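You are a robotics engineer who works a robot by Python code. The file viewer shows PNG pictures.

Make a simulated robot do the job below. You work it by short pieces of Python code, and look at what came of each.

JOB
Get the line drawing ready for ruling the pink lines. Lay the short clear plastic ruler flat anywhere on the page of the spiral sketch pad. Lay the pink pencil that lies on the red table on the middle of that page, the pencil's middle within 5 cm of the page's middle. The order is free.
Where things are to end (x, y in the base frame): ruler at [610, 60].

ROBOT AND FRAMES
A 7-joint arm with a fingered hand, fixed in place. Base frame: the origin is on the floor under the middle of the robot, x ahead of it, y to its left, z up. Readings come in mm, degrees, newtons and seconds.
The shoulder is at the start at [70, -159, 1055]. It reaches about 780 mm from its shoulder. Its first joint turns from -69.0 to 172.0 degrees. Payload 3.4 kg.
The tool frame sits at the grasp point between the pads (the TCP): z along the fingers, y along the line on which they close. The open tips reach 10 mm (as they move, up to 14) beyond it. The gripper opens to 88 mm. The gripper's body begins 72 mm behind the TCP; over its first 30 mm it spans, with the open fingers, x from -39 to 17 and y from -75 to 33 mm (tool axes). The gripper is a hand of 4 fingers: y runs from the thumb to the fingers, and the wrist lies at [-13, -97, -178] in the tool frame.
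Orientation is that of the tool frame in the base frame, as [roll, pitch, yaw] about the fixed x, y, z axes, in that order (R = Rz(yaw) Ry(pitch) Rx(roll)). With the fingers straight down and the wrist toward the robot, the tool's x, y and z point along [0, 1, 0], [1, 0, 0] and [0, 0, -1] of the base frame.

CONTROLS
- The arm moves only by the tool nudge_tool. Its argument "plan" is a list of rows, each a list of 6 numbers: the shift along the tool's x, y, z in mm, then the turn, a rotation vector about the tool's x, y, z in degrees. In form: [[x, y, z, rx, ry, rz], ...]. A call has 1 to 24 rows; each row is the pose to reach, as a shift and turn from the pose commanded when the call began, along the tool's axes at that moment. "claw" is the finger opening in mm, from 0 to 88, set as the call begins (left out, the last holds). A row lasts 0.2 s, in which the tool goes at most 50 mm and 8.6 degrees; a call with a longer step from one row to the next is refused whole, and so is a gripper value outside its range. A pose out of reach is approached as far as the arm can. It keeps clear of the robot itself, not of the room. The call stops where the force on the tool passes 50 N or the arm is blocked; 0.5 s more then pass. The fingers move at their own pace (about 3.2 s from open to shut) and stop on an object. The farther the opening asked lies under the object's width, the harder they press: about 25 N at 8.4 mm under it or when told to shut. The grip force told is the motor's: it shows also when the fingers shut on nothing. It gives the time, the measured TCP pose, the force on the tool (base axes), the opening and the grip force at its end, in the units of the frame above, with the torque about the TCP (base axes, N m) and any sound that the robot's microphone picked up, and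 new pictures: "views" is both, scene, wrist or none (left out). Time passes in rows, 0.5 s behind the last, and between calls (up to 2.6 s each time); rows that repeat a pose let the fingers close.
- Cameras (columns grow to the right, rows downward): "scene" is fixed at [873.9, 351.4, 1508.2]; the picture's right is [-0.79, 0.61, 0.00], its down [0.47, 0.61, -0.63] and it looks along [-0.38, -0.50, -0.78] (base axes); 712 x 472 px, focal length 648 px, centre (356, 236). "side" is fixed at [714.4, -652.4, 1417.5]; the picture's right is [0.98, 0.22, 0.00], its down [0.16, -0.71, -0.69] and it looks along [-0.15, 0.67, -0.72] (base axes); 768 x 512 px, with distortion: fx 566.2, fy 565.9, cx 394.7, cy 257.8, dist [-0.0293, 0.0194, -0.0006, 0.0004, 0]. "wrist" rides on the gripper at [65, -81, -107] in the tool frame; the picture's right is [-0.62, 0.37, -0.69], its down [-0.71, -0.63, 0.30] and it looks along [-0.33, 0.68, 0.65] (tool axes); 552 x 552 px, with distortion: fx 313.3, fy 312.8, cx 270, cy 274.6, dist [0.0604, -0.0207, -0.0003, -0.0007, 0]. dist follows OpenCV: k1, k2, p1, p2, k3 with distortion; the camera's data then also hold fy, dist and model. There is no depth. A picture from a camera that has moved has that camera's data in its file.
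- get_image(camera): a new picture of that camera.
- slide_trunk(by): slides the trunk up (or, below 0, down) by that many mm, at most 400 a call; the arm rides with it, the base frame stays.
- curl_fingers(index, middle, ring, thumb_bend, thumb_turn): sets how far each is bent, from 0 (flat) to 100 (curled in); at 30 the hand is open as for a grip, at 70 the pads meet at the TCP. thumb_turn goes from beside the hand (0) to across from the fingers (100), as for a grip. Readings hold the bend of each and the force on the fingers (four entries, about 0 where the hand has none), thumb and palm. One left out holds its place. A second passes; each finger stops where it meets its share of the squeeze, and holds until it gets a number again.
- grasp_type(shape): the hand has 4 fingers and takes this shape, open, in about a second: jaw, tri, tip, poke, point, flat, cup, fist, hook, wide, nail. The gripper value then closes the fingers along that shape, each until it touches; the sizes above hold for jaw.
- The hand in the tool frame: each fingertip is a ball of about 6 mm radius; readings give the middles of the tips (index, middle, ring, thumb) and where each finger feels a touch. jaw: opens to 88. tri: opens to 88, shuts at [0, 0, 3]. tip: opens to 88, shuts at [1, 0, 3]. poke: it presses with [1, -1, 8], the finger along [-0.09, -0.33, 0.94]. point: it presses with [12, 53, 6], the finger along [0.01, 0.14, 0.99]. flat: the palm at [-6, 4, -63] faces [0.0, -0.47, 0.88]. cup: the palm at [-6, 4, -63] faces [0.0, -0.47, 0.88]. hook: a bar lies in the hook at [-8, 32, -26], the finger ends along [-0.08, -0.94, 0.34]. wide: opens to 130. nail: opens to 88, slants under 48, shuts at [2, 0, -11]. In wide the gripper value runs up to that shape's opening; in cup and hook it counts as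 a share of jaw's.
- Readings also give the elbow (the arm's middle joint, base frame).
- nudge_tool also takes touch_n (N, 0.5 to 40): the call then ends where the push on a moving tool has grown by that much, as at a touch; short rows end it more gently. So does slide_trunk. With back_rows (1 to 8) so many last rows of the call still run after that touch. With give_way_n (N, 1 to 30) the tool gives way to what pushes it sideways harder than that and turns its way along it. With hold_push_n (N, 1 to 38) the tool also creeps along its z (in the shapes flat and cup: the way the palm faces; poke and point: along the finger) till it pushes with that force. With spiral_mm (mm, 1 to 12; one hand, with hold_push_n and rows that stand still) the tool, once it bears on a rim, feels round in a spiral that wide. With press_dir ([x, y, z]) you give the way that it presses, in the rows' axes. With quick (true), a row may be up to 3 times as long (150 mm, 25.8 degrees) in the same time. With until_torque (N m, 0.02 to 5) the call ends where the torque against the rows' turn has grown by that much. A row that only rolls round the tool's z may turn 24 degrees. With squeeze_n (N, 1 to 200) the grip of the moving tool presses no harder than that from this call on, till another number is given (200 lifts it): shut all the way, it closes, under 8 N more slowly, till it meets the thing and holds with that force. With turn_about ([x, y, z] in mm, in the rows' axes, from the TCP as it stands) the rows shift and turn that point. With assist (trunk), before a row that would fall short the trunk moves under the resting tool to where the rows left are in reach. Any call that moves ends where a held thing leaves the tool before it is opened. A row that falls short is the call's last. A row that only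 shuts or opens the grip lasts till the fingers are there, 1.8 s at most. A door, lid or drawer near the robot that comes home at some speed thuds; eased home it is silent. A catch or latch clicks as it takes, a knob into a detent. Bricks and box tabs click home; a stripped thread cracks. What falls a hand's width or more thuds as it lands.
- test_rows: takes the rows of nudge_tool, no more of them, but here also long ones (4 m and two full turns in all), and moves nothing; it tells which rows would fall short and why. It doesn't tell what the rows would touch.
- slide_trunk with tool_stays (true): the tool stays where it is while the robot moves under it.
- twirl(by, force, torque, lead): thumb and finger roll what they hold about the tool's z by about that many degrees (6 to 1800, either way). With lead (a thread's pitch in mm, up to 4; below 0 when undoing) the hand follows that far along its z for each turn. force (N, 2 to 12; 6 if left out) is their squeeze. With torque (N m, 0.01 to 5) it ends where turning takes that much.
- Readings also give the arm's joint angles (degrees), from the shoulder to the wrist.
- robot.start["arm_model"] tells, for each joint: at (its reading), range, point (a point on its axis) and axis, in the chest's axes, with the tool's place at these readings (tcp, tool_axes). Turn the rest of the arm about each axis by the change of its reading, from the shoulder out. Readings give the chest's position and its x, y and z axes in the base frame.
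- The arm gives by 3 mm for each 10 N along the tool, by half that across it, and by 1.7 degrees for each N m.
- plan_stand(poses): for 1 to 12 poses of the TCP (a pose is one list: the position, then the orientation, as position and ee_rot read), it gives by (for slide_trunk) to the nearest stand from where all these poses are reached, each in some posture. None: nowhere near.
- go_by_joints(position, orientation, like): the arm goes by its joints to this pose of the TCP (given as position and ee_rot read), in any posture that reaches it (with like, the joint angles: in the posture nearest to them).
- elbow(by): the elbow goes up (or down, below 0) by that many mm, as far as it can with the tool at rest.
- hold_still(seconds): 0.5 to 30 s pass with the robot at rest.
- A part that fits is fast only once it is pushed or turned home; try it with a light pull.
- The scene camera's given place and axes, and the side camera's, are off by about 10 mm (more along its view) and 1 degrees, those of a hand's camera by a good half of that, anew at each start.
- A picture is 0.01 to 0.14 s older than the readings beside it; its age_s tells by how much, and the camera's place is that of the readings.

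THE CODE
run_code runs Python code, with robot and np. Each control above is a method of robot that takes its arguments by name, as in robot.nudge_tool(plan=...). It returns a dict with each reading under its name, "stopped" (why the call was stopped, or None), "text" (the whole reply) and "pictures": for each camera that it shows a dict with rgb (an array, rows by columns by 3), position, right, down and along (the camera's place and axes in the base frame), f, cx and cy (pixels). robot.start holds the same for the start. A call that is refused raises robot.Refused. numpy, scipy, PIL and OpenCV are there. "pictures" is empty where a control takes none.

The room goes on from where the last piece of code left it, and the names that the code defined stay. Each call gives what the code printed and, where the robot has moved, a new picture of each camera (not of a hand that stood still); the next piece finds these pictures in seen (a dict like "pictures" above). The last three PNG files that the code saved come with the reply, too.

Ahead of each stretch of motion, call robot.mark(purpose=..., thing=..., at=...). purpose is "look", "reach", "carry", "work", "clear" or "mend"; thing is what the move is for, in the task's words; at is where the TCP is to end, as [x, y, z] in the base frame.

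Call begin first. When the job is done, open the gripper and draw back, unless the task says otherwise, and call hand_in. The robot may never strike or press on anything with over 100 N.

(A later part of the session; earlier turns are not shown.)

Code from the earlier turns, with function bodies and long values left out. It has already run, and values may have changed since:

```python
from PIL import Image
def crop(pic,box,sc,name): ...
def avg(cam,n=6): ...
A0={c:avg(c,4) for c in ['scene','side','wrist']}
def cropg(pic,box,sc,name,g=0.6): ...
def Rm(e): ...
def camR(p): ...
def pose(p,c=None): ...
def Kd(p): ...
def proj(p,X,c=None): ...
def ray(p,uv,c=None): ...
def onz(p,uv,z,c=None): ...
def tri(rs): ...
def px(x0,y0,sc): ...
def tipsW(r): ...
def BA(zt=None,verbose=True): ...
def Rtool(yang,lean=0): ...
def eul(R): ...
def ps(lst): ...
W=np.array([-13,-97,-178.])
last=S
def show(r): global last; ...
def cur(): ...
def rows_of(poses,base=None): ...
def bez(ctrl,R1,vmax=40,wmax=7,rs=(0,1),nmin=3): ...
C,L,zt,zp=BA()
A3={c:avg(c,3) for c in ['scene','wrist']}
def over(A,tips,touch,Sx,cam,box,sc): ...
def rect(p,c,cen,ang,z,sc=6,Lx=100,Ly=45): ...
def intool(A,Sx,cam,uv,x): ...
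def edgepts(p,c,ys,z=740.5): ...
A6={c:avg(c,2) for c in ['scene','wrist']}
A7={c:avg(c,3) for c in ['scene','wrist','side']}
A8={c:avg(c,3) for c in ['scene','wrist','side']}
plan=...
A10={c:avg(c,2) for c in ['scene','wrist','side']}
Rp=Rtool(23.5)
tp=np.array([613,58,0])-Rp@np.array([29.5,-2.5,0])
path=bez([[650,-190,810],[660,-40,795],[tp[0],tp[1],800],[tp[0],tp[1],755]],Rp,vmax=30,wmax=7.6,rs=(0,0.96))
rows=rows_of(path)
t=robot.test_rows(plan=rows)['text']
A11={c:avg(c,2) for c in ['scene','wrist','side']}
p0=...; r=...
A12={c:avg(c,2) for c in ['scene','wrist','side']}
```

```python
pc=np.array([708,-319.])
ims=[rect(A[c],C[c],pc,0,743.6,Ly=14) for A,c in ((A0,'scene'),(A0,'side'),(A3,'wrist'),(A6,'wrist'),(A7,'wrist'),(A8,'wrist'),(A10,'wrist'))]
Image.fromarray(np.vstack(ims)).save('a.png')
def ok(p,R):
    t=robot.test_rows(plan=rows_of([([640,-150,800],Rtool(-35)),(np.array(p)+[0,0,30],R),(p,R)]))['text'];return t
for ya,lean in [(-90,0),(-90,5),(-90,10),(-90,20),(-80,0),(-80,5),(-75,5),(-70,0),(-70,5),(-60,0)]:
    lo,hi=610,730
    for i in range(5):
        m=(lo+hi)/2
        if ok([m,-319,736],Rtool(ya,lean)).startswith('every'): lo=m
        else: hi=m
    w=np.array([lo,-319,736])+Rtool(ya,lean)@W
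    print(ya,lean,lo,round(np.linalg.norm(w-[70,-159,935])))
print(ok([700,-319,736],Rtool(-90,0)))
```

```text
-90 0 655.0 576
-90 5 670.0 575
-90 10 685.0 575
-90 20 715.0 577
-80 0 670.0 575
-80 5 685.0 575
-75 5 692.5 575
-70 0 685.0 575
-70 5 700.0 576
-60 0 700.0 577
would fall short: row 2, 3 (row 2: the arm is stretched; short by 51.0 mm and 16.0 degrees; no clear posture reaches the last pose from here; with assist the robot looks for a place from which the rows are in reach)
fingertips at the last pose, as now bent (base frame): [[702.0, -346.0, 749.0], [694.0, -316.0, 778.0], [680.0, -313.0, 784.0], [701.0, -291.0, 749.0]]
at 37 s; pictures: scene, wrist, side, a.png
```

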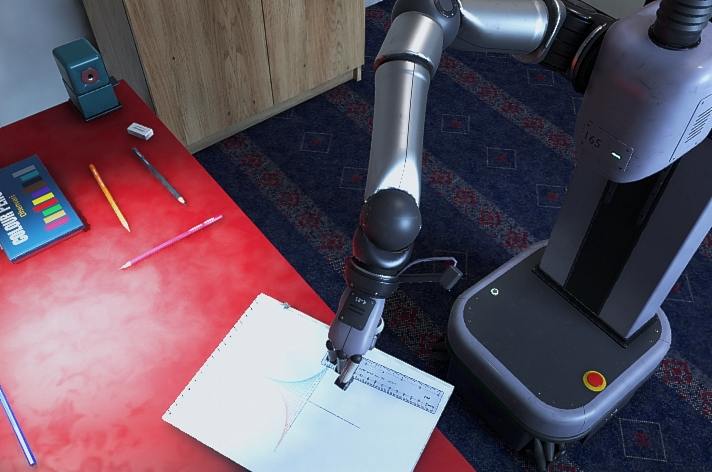

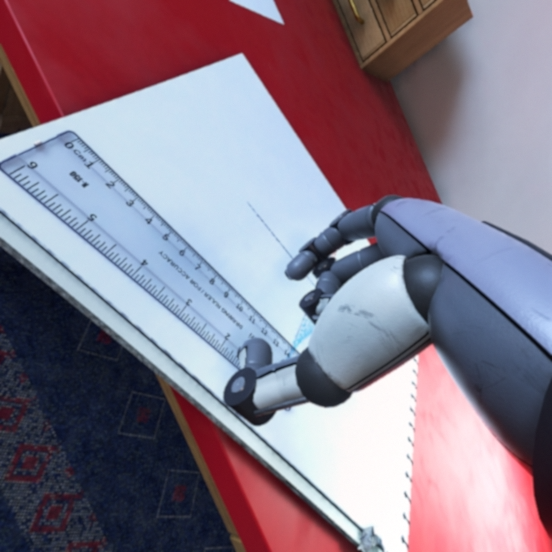

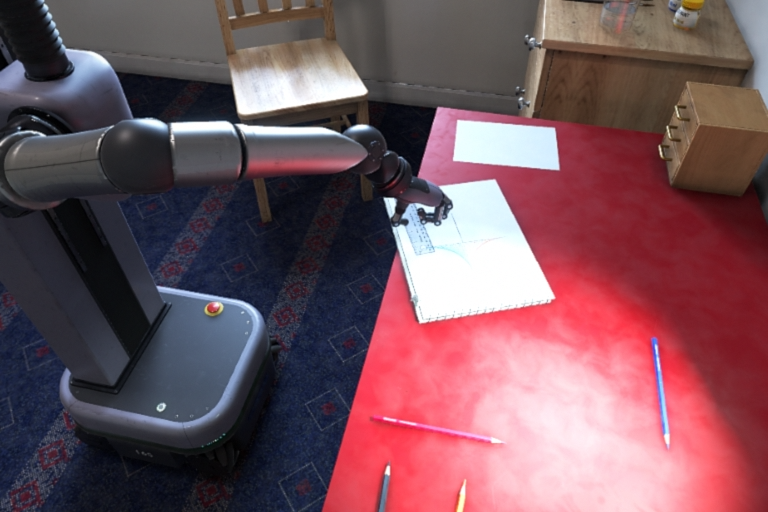

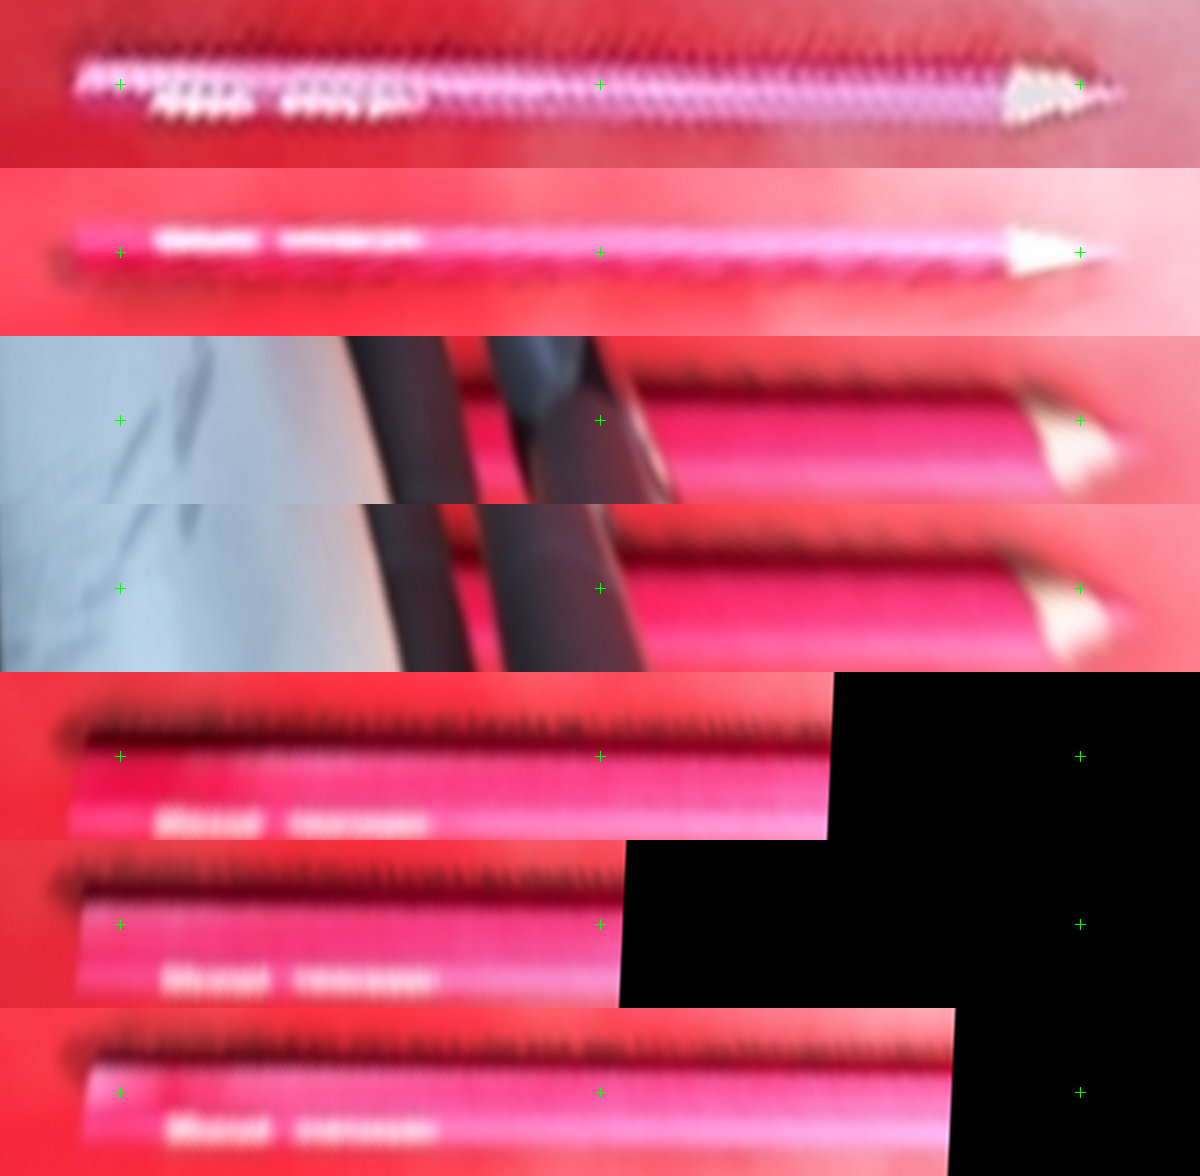

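```python
Rg=Rtool(-79,6)
gp=np.array([678,-319,743.6]);tg=gp-Rg@np.array([2,-1,-7.3]);print(tg,np.linalg.norm(tg+Rg@W-[70,-159,935]))
robot.mark(purpose='reach',thing='pink pencil',at=[float(v) for v in tg])
hv=tg-Rg[:,2]*12
path=bez([[630,-20,815],[650,-270,815],list(tg-Rg[:,2]*65),list(hv)],Rg,vmax=36,wmax=7.8,rs=(0,0.96))
rows=rows_of(path);t=robot.test_rows(plan=rows)['text'];print(len(rows),t)
print([round(np.linalg.norm(p+R@W-[70,-159,935])) for p,R in path])
if t.startswith('every'):
    r=show(robot.nudge_tool(plan=rows,claw=19))
A13={c:avg(c,3) for c in ['scene','wrist','side']};S13=last
cropg(A13['wrist'],(160,180,400,420),4.5,'a.png',0.8)
Image.fromarray(np.vstack([rect(A13[c],C[c],pc,0,743.6,Ly=32) for c in ('wrist','scene','side')])).save('b.png')
print(tipsW(last)[[0,3]])
```

```text
[ 676.9873478  -320.21555634  736.13093324] 562.6338691684261
19 every row is in reach
fingertips at the last pose, as now bent (base frame): [[682.0, -347.0, 761.0], [666.0, -320.0, 789.0], [651.0, -320.0, 793.0], [671.0, -294.0, 761.0]]
[488, 485, 481, 477, 474, 472, 471, 472, 475, 481, 489, 499, 510, 522, 535, 546, 556, 560, 561]
{'stopped': None, 't': 41.5, 'position': [677.6, -321.1, 751.1], 'ee_rot': [179.8, -5.9, 11.2], 'wrist_force': [0.1, -0.8, -0.6], 'grip_width': 18.3, 'grasp_force': 0.2, 'finger forces': [0.0, 0.0, 0.0, 0.0, 0.0, 0.1], 'fingertips': [[1.7, 15.6, -10.7], [-6.9, -2.6, -39.6], [-21.1, -6.1, -46.6], [1.5, -15.7, -11.7]], 'joint angles': [105.5, 17.3, 30.5, 36.4, 105.5, 68.1, -83.4]}
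["joints allow a turn about the tool's z of: [0.0, -80.0]"]
[[ 681.19715543 -336.2524397   761.97216832]
 [ 674.8320102  -305.60173162  762.83762794]]
at 42 s; pictures: scene, wrist, side, a.png, b.png
```

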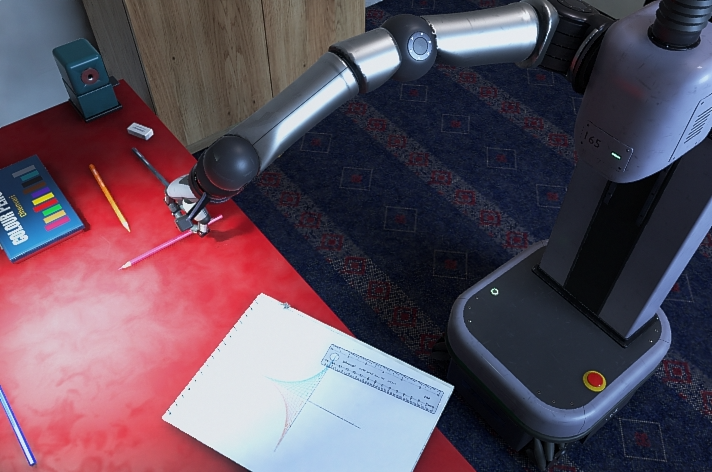

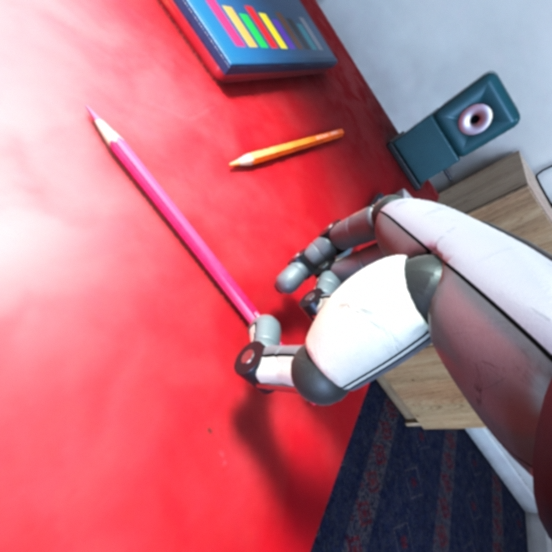

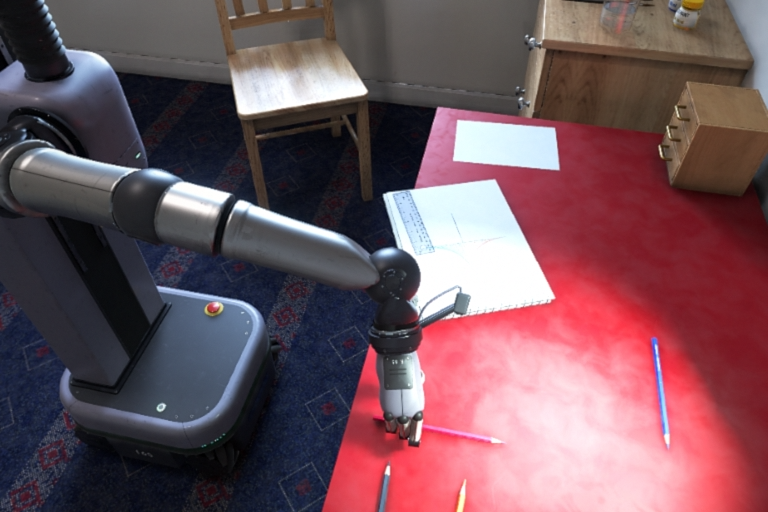

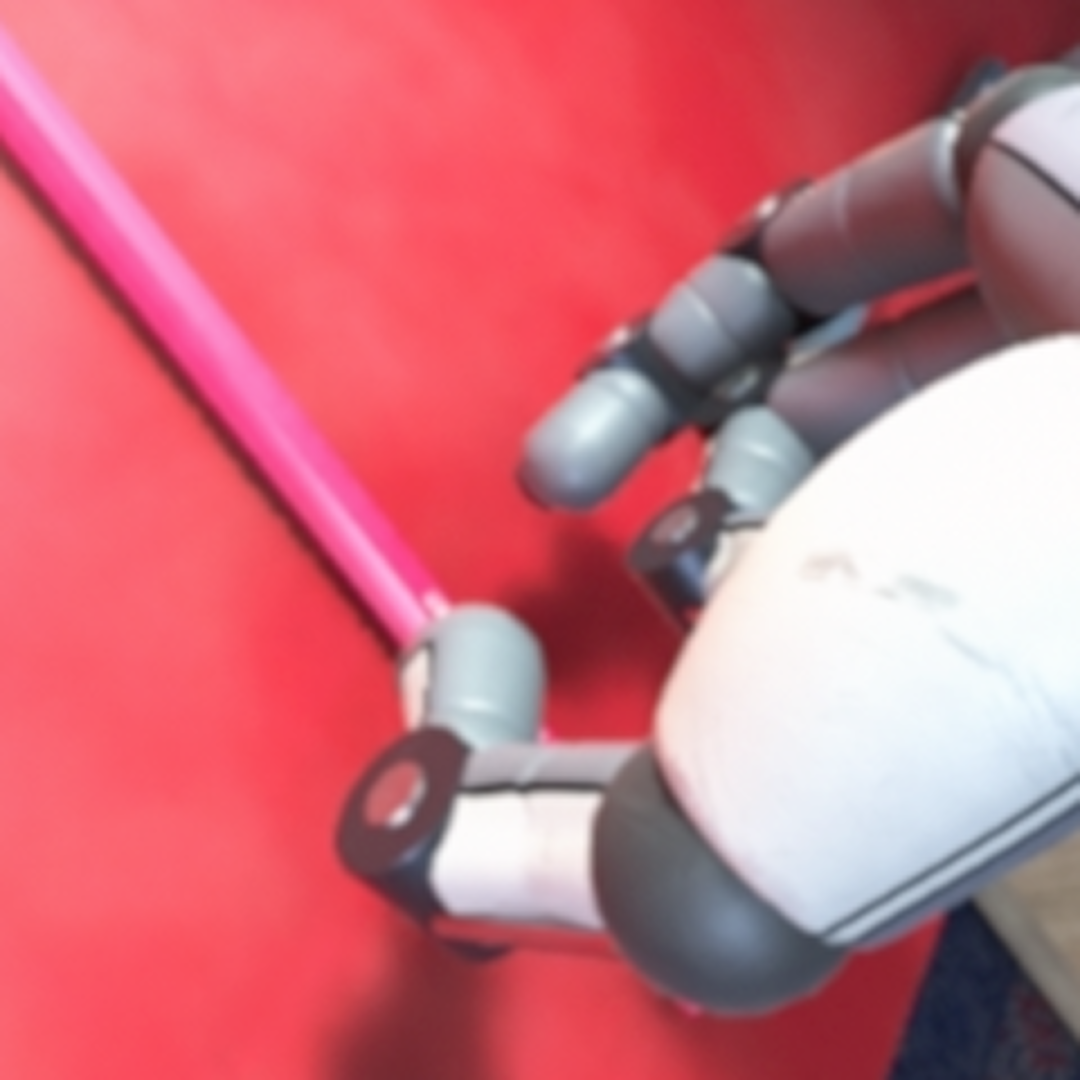

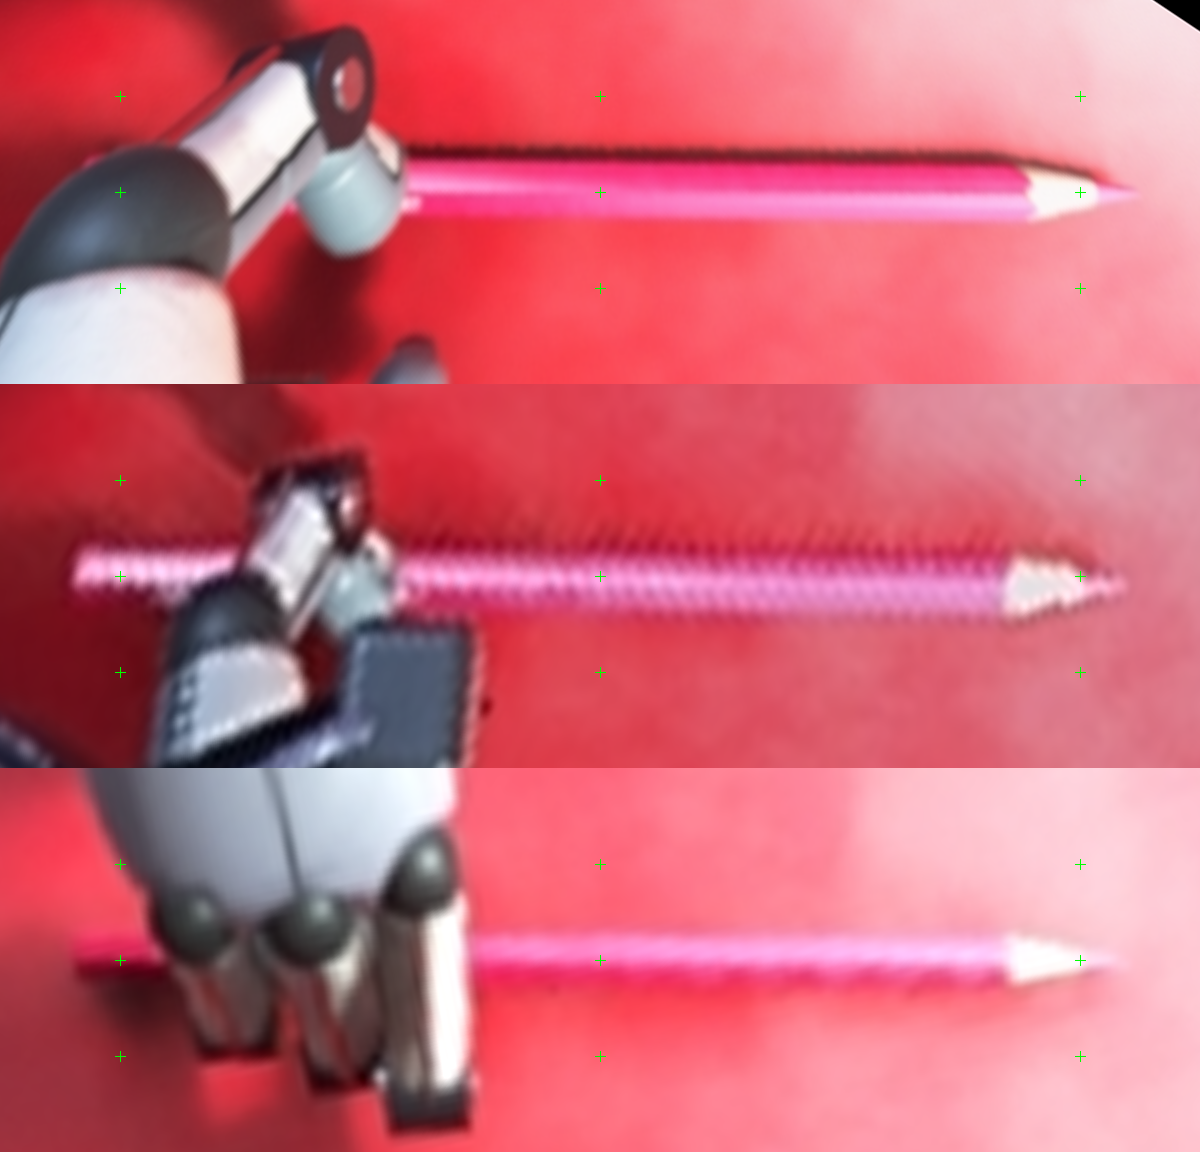

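```python
p0,R0_=cur()
r=show(robot.nudge_tool(plan=rows_of([(p0+[0,1.3,-3],R0_),(p0+[0,2.0,-8],R0_),(p0+[0,2.0,-11],R0_)])))
r=show(robot.nudge_tool(plan=[[0,0,1.5,0,0,0]]+[[0,0,2.5,0,0,0]]*5,hold_push_n=3))
if r['finger forces'][0]+r['finger forces'][4]<1.5:
    r=show(robot.nudge_tool(plan=[[0,0,0.5,0,0,0]]*4,hold_push_n=3))
if r['finger forces'][0]+r['finger forces'][4]>=1.5:
    r=show(robot.nudge_tool(plan=[[0]*6]*3,claw=0,squeeze_n=5,hold_push_n=3))
A14={c:avg(c,2) for c in ['scene','wrist','side']};S14=last
cropg(A14['wrist'],(160,180,400,420),4.5,'a.png',0.8)
Image.fromarray(np.vstack([rect(A14[c],C[c],pc,0,743.6,Ly=32) for c in ('wrist','scene','side')])).save('b.png')
```

```text
{'stopped': None, 't': 42.7, 'position': [676.6, -320.4, 737.3], 'ee_rot': [179.8, -5.9, 11.2], 'wrist_force': [0.4, -0.4, -1.0], 'grip_width': 18.3, 'grasp_force': 0.1, 'finger forces': [0.0, 0.0, 0.0, 0.0, 0.0, 0.0], 'fingertips': [[1.7, 15.6, -10.7], [-6.9, -2.6, -39.6], [-21.1, -6.1, -46.6], [1.5, -15.7, -11.7]], 'joint angles': [104.0, 17.1, 30.6, 35.9, 105.3, 67.2, -82.7]}
["joints allow a turn about the tool's z of: [0.0, -80.0]"]
{'stopped': None, 't': 44.0, 'position': [677.4, -320.4, 735.2], 'ee_rot': [179.7, -6.0, 11.2], 'wrist_force': [-0.7, -0.5, 2.6], 'grip_width': 18.8, 'grasp_force': 0.1, 'finger forces': [1.9, 0.0, 0.0, 0.1, 0.8, 0.0], 'fingertips': [[1.7, 15.6, -10.7], [-6.9, -2.6, -39.6], [-21.1, -6.1, -46.6], [2.2, -16.6, -12.0]], 'joint angles': [103.2, 16.8, 30.7, 35.1, 105.2, 67.0, -82.7]}
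['mean force: [-0.08, 0.12, 2.84]', 'touch: [[3.9, 12.8, -3.6], -, -, [-1.8, -10.4, -4.6]]', "joints allow a turn about the tool's z of: [0.0, -80.0]"]
{'stopped': None, 't': 46.1, 'position': [677.7, -320.0, 734.5], 'ee_rot': [179.7, -6.0, 11.2], 'wrist_force': [0.5, 0.1, 2.3], 'grip_width': 5.3, 'grasp_force': 4.7, 'finger forces': [4.6, 0.1, 0.0, 0.0, 3.4, 0.1], 'fingertips': [[2.6, 5.8, -11.3], [-6.9, -2.3, -47.8], [-20.3, -5.2, -52.4], [2.5, -10.6, -13.2]], 'joint angles': [103.0, 16.7, 30.7, 34.8, 105.3, 67.0, -82.8]}
['mean force: [-0.16, -0.03, 2.47]', 'touch: [[4.1, 4.0, -8.7], -, -, [0.4, -6.8, -10.7]]', "joints allow a turn about the tool's z of: [0.0, -80.0]"]
at 46 s; pictures: scene, wrist, side, a.png, b.png
```

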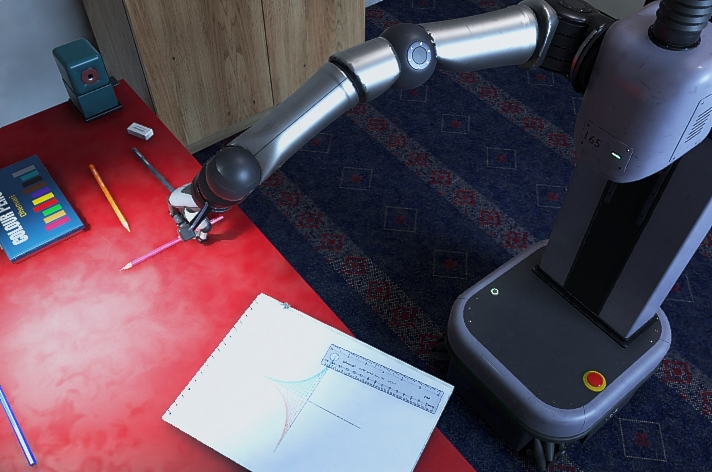

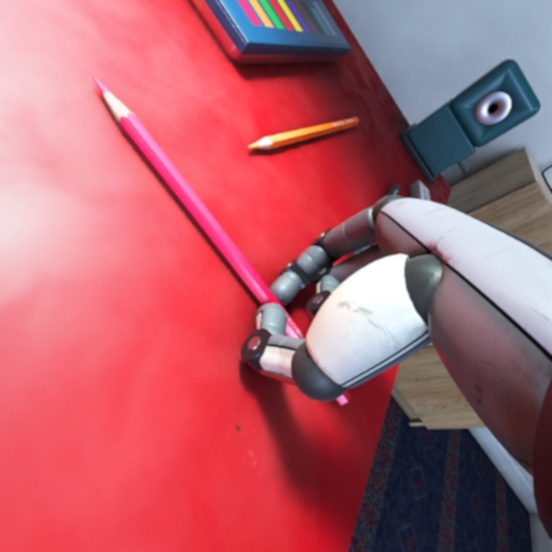

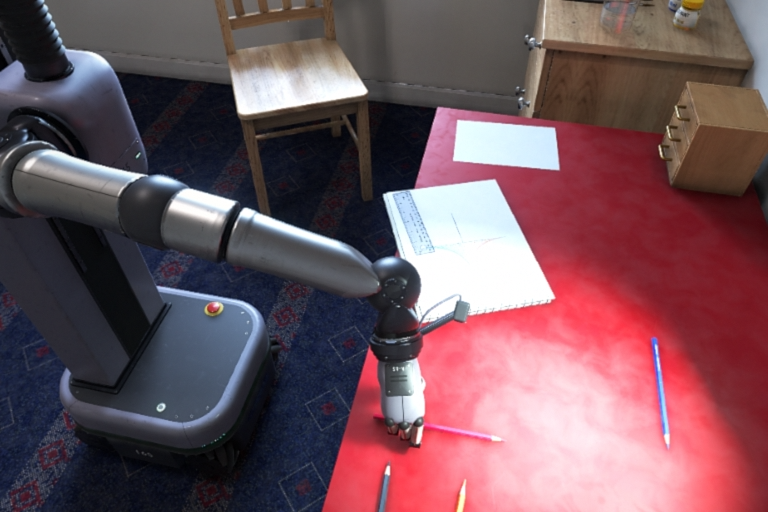

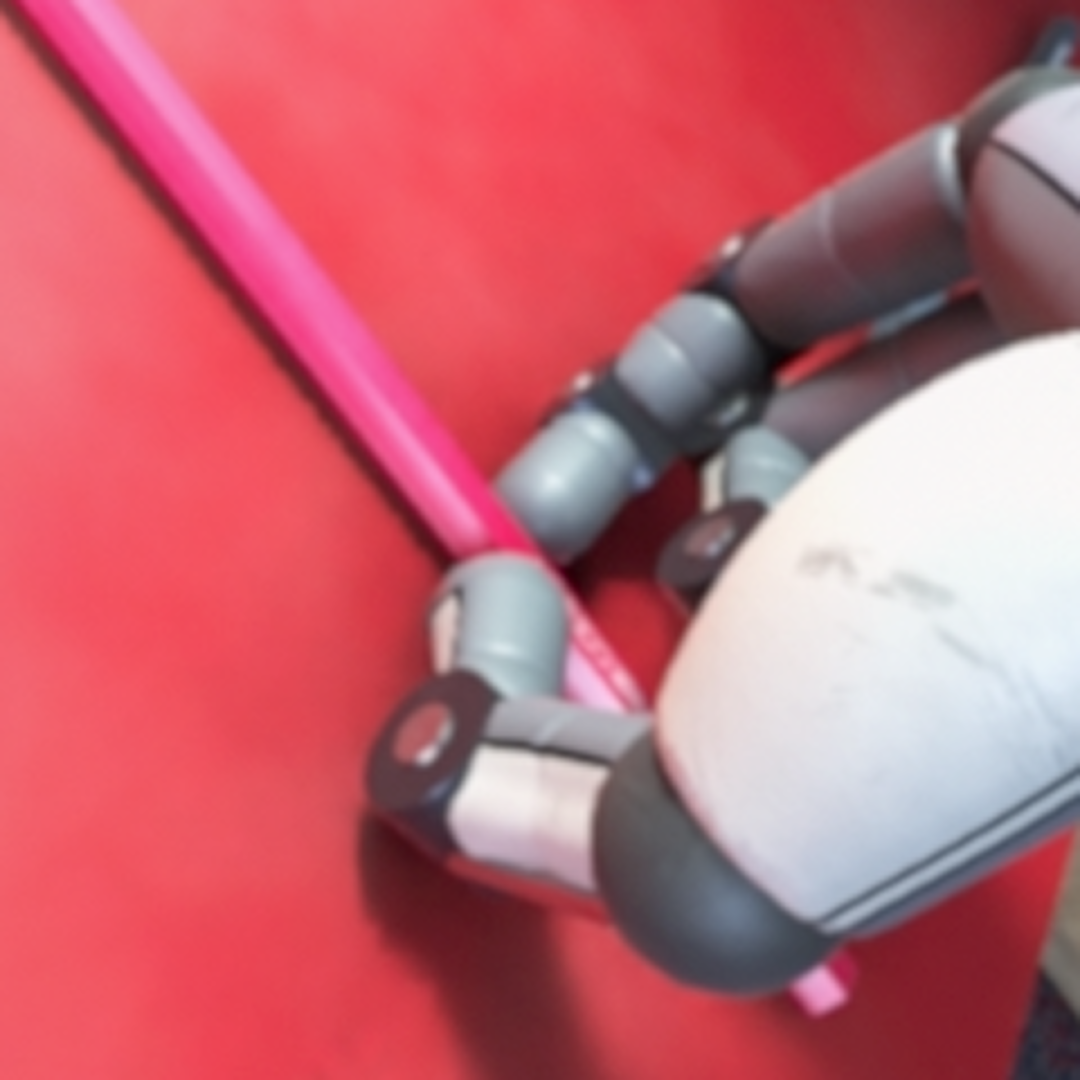

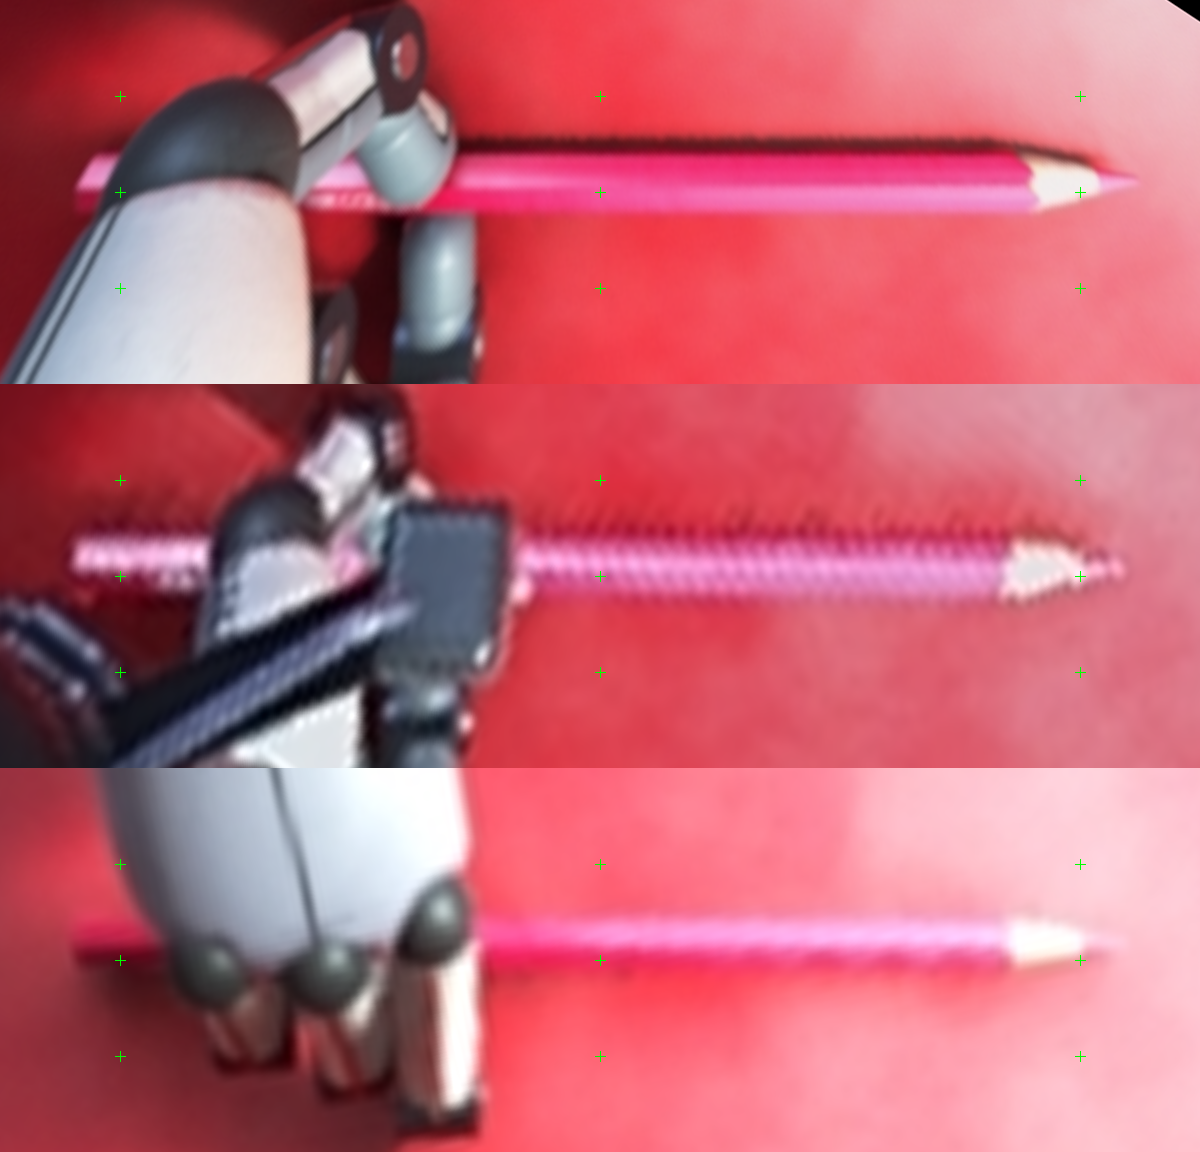

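```python
robot.mark(purpose='carry',thing='pink pencil',at=[695,0,747])
p0,R0_=cur()
r=show(robot.nudge_tool(plan=rows_of([(p0+[0,0,z],R0_) for z in (3,9,17,25,32)])))
A15={c:avg(c,2) for c in ['scene','wrist','side']};S15=last
cropg(A15['wrist'],(160,180,400,420),4.5,'a.png',0.8)
Image.fromarray(np.vstack([rect(A15[c],C[c],pc,0,last['position'][2]+8,Ly=32) for c in ('wrist','scene','side')])).save('b.png')
```

```text
{'stopped': None, 't': 47.6, 'position': [676.9, -320.0, 764.9], 'ee_rot': [179.8, -5.9, 11.3], 'wrist_force': [0.3, 0.0, -0.2], 'grip_width': 2.8, 'grasp_force': 5.3, 'finger forces': [3.7, 0.1, 0.0, 0.1, 3.6, 0.0], 'fingertips': [[4.1, 6.5, -11.3], [-6.7, -2.9, -48.1], [-20.7, -3.7, -54.0], [2.1, -9.3, -11.7]], 'joint angles': [106.3, 17.2, 31.4, 35.4, 105.4, 69.5, -84.8]}
['touch: [[3.3, 1.0, -6.8], -, -, [2.9, -5.7, -6.7]]', "joints allow a turn about the tool's z of: [0.0, -80.0]"]
at 48 s; pictures: scene, wrist, side, a.png, b.png
```

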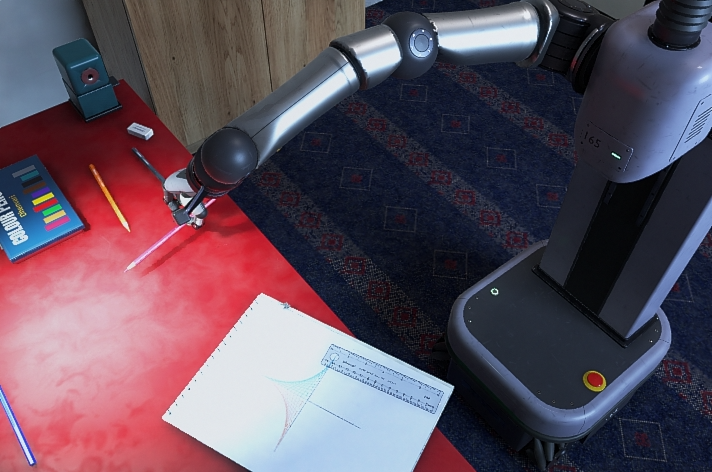

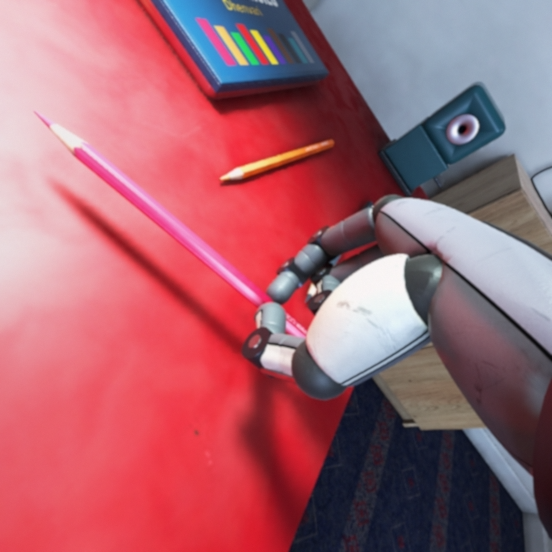

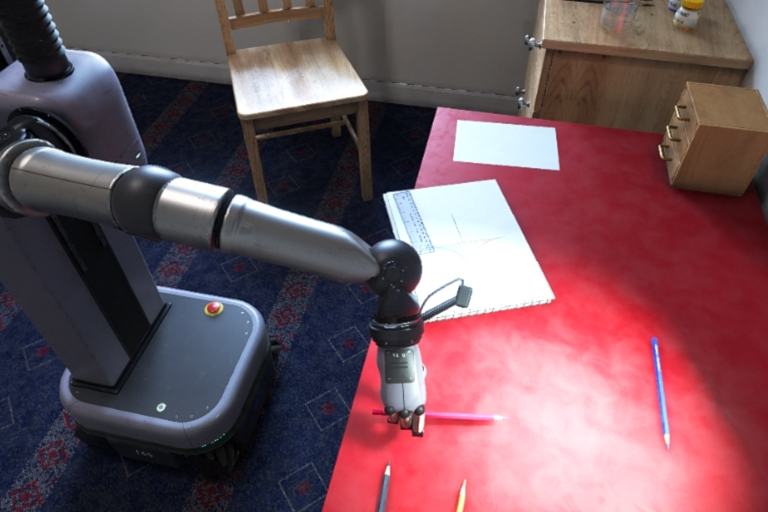

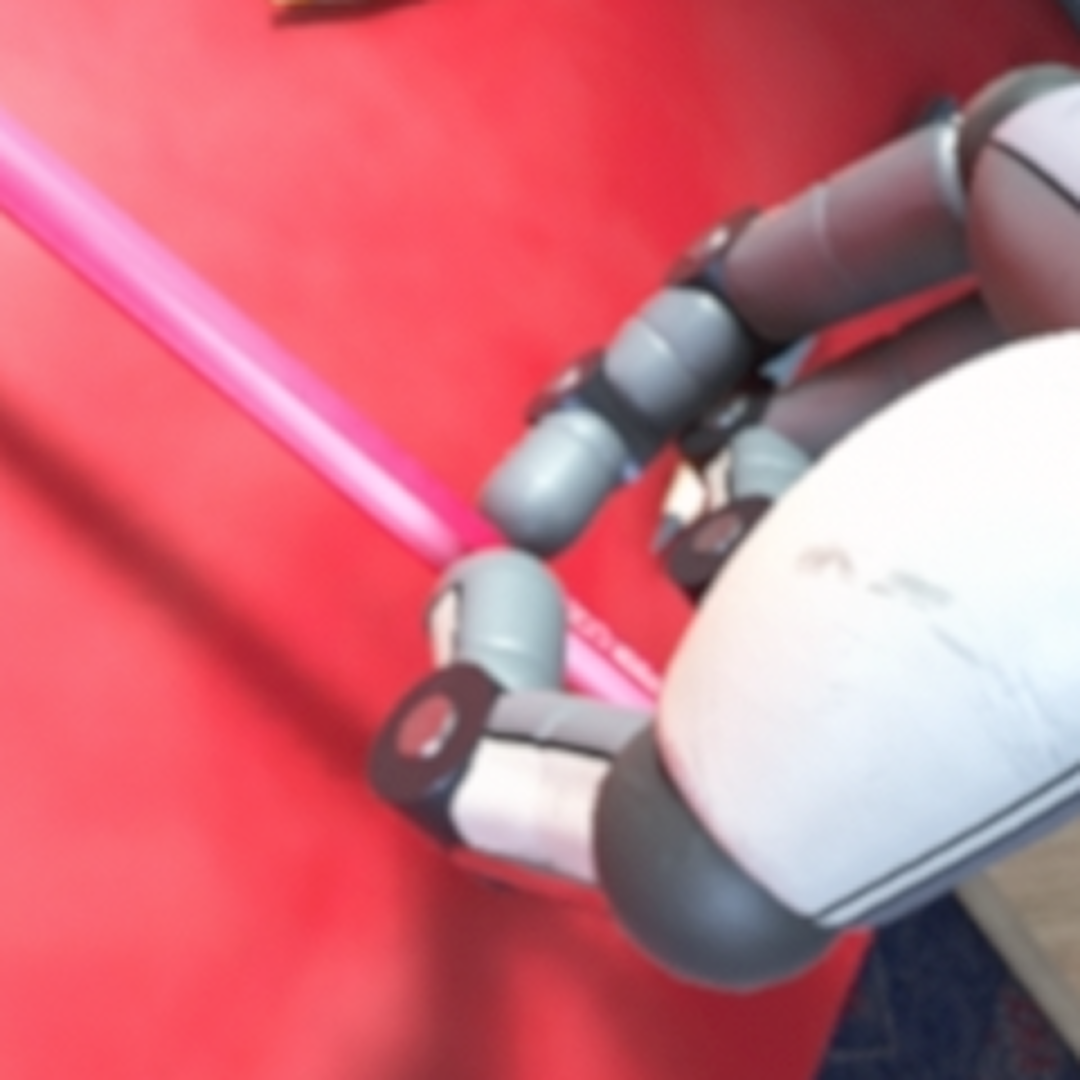

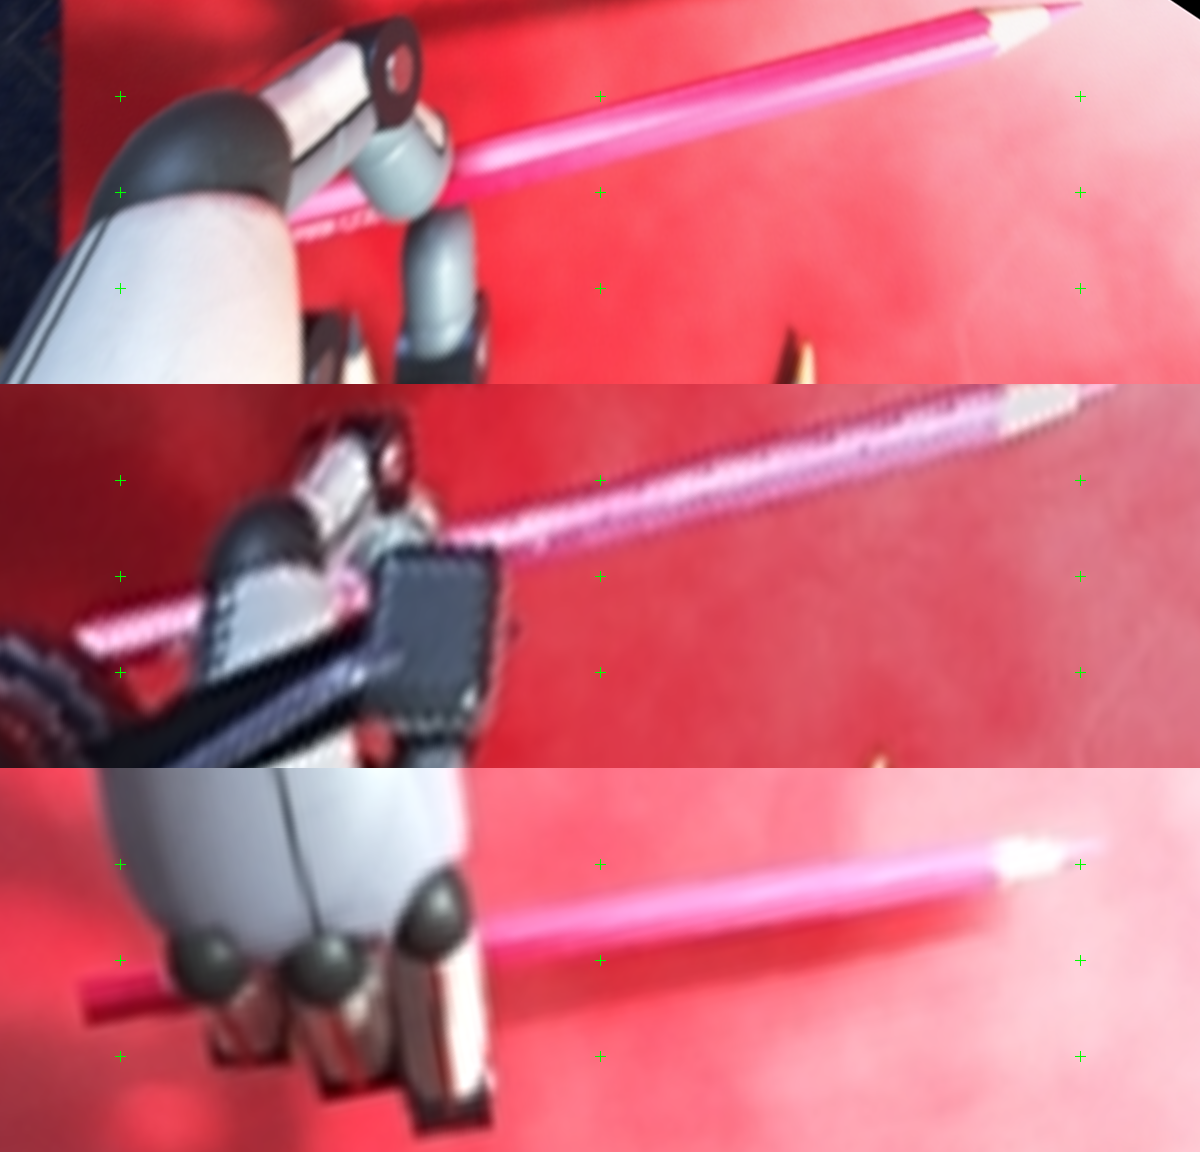

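```python
zz=S15['position'][2]+8
def fromrect(cam,X,Y): 
    q=np.array([pc[0]+(X-600)/6,pc[1]-(Y-192)/6,zz]);t=pose(A15[cam],C[cam])[1];v=q-t;return t,v/np.linalg.norm(v)
tipP=tri([fromrect('wrist',1082,4),fromrect('scene',1118,2),fromrect('side',1108,74)]);endP=tri([fromrect('scene',84,256),fromrect('side',82,236)])
p0,R0_=cur();ct=R0_.T@((tipP+endP)/2-p0);dt=R0_.T@(tipP-endP);print(tipP,endP,ct,dt)
print('wrist change',np.abs(seen['wrist']['rgb'][100:160,20:100].astype(float)-A15['wrist']['rgb'][100:160,20:100]).mean())
lean=float(np.degrees(np.arctan2(dt[2],dt[0])));print(lean)
Rq=Rtool(-5,min(lean,10.5));tq=np.array([699,27.6,755])-Rq@ct;print(tq,np.linalg.norm(tq+Rq@W-[70,-159,935]))
robot.mark(purpose='carry',thing='pink pencil',at=[float(v) for v in tq])
path=bez([[672,-280,815],[680,-70,805],[tq[0],tq[1],805],[tq[0],tq[1],tq[2]+9]],Rq,vmax=28,wmax=7,rs=(0,0.96))
rows=rows_of(path);t=robot.test_rows(plan=rows)['text'];print(len(rows),t)
print([(p+R@(ct+dt/2)).round().tolist() for p,R in path])
if t.startswith('every'):
    r=show(robot.nudge_tool(plan=rows))
A16={c:avg(c,2) for c in ['scene','wrist','side']};S16=last
Image.fromarray(np.vstack([rect(A16[c],C[c],[699,27.6],85,764,Ly=32) for c in ('wrist','scene','side')])).save('b.png')
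```

```text
[ 793.9323821  -293.93668362  764.47305042] [ 622.37549534 -327.60653927  775.17619854] [32.79062509 -2.91993315 -1.57247061] [172.8023731    0.498859    28.61945043]
wrist change 9.885902777777778
9.40393817393235
[699.11173112  -4.6253831  748.09087797] 542.6781629848731
17 every row is in reach
fingertips at the last pose, as now bent (base frame): [[707.0, -3.0, 768.0], [698.0, -19.0, 803.0], [694.0, -33.0, 806.0], [692.0, -4.0, 768.0]]
[[793.0, -285.0, 770.0], [791.0, -269.0, 777.0], [788.0, -247.0, 784.0], [784.0, -219.0, 790.0], [780.0, -188.0, 795.0], [774.0, -153.0, 800.0], [768.0, -117.0, 803.0], [760.0, -81.0, 805.0], [752.0, -45.0, 806.0], [744.0, -10.0, 806.0], [735.0, 21.0, 805.0], [727.0, 50.0, 803.0], [720.0, 75.0, 799.0], [714.0, 95.0, 792.0], [708.0, 109.0, 783.0], [707.0, 114.0, 772.0], [707.0, 115.0, 764.0]]
{'stopped': None, 't': 51.7, 'position': [701.4, -4.6, 756.4], 'ee_rot': [179.9, -9.4, 84.8], 'wrist_force': [-0.1, 0.6, -0.6], 'grip_width': 2.0, 'grasp_force': 5.1, 'finger forces': [3.8, 0.0, 0.0, 0.1, 3.8, 0.0], 'fingertips': [[3.0, 5.1, -10.9], [-6.7, -2.9, -48.1], [-20.7, -3.7, -54.0], [2.0, -9.2, -11.7]], 'joint angles': [105.5, 6.5, 51.3, 49.1, 103.6, 41.6, -126.7]}
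['touch: [[2.8, 0.2, -7.4], -, -, [0.6, -4.9, -7.8]]', "joints allow a turn about the tool's z of: [30.0, -20.0]"]
at 52 s; pictures: scene, wrist, side, b.png
```

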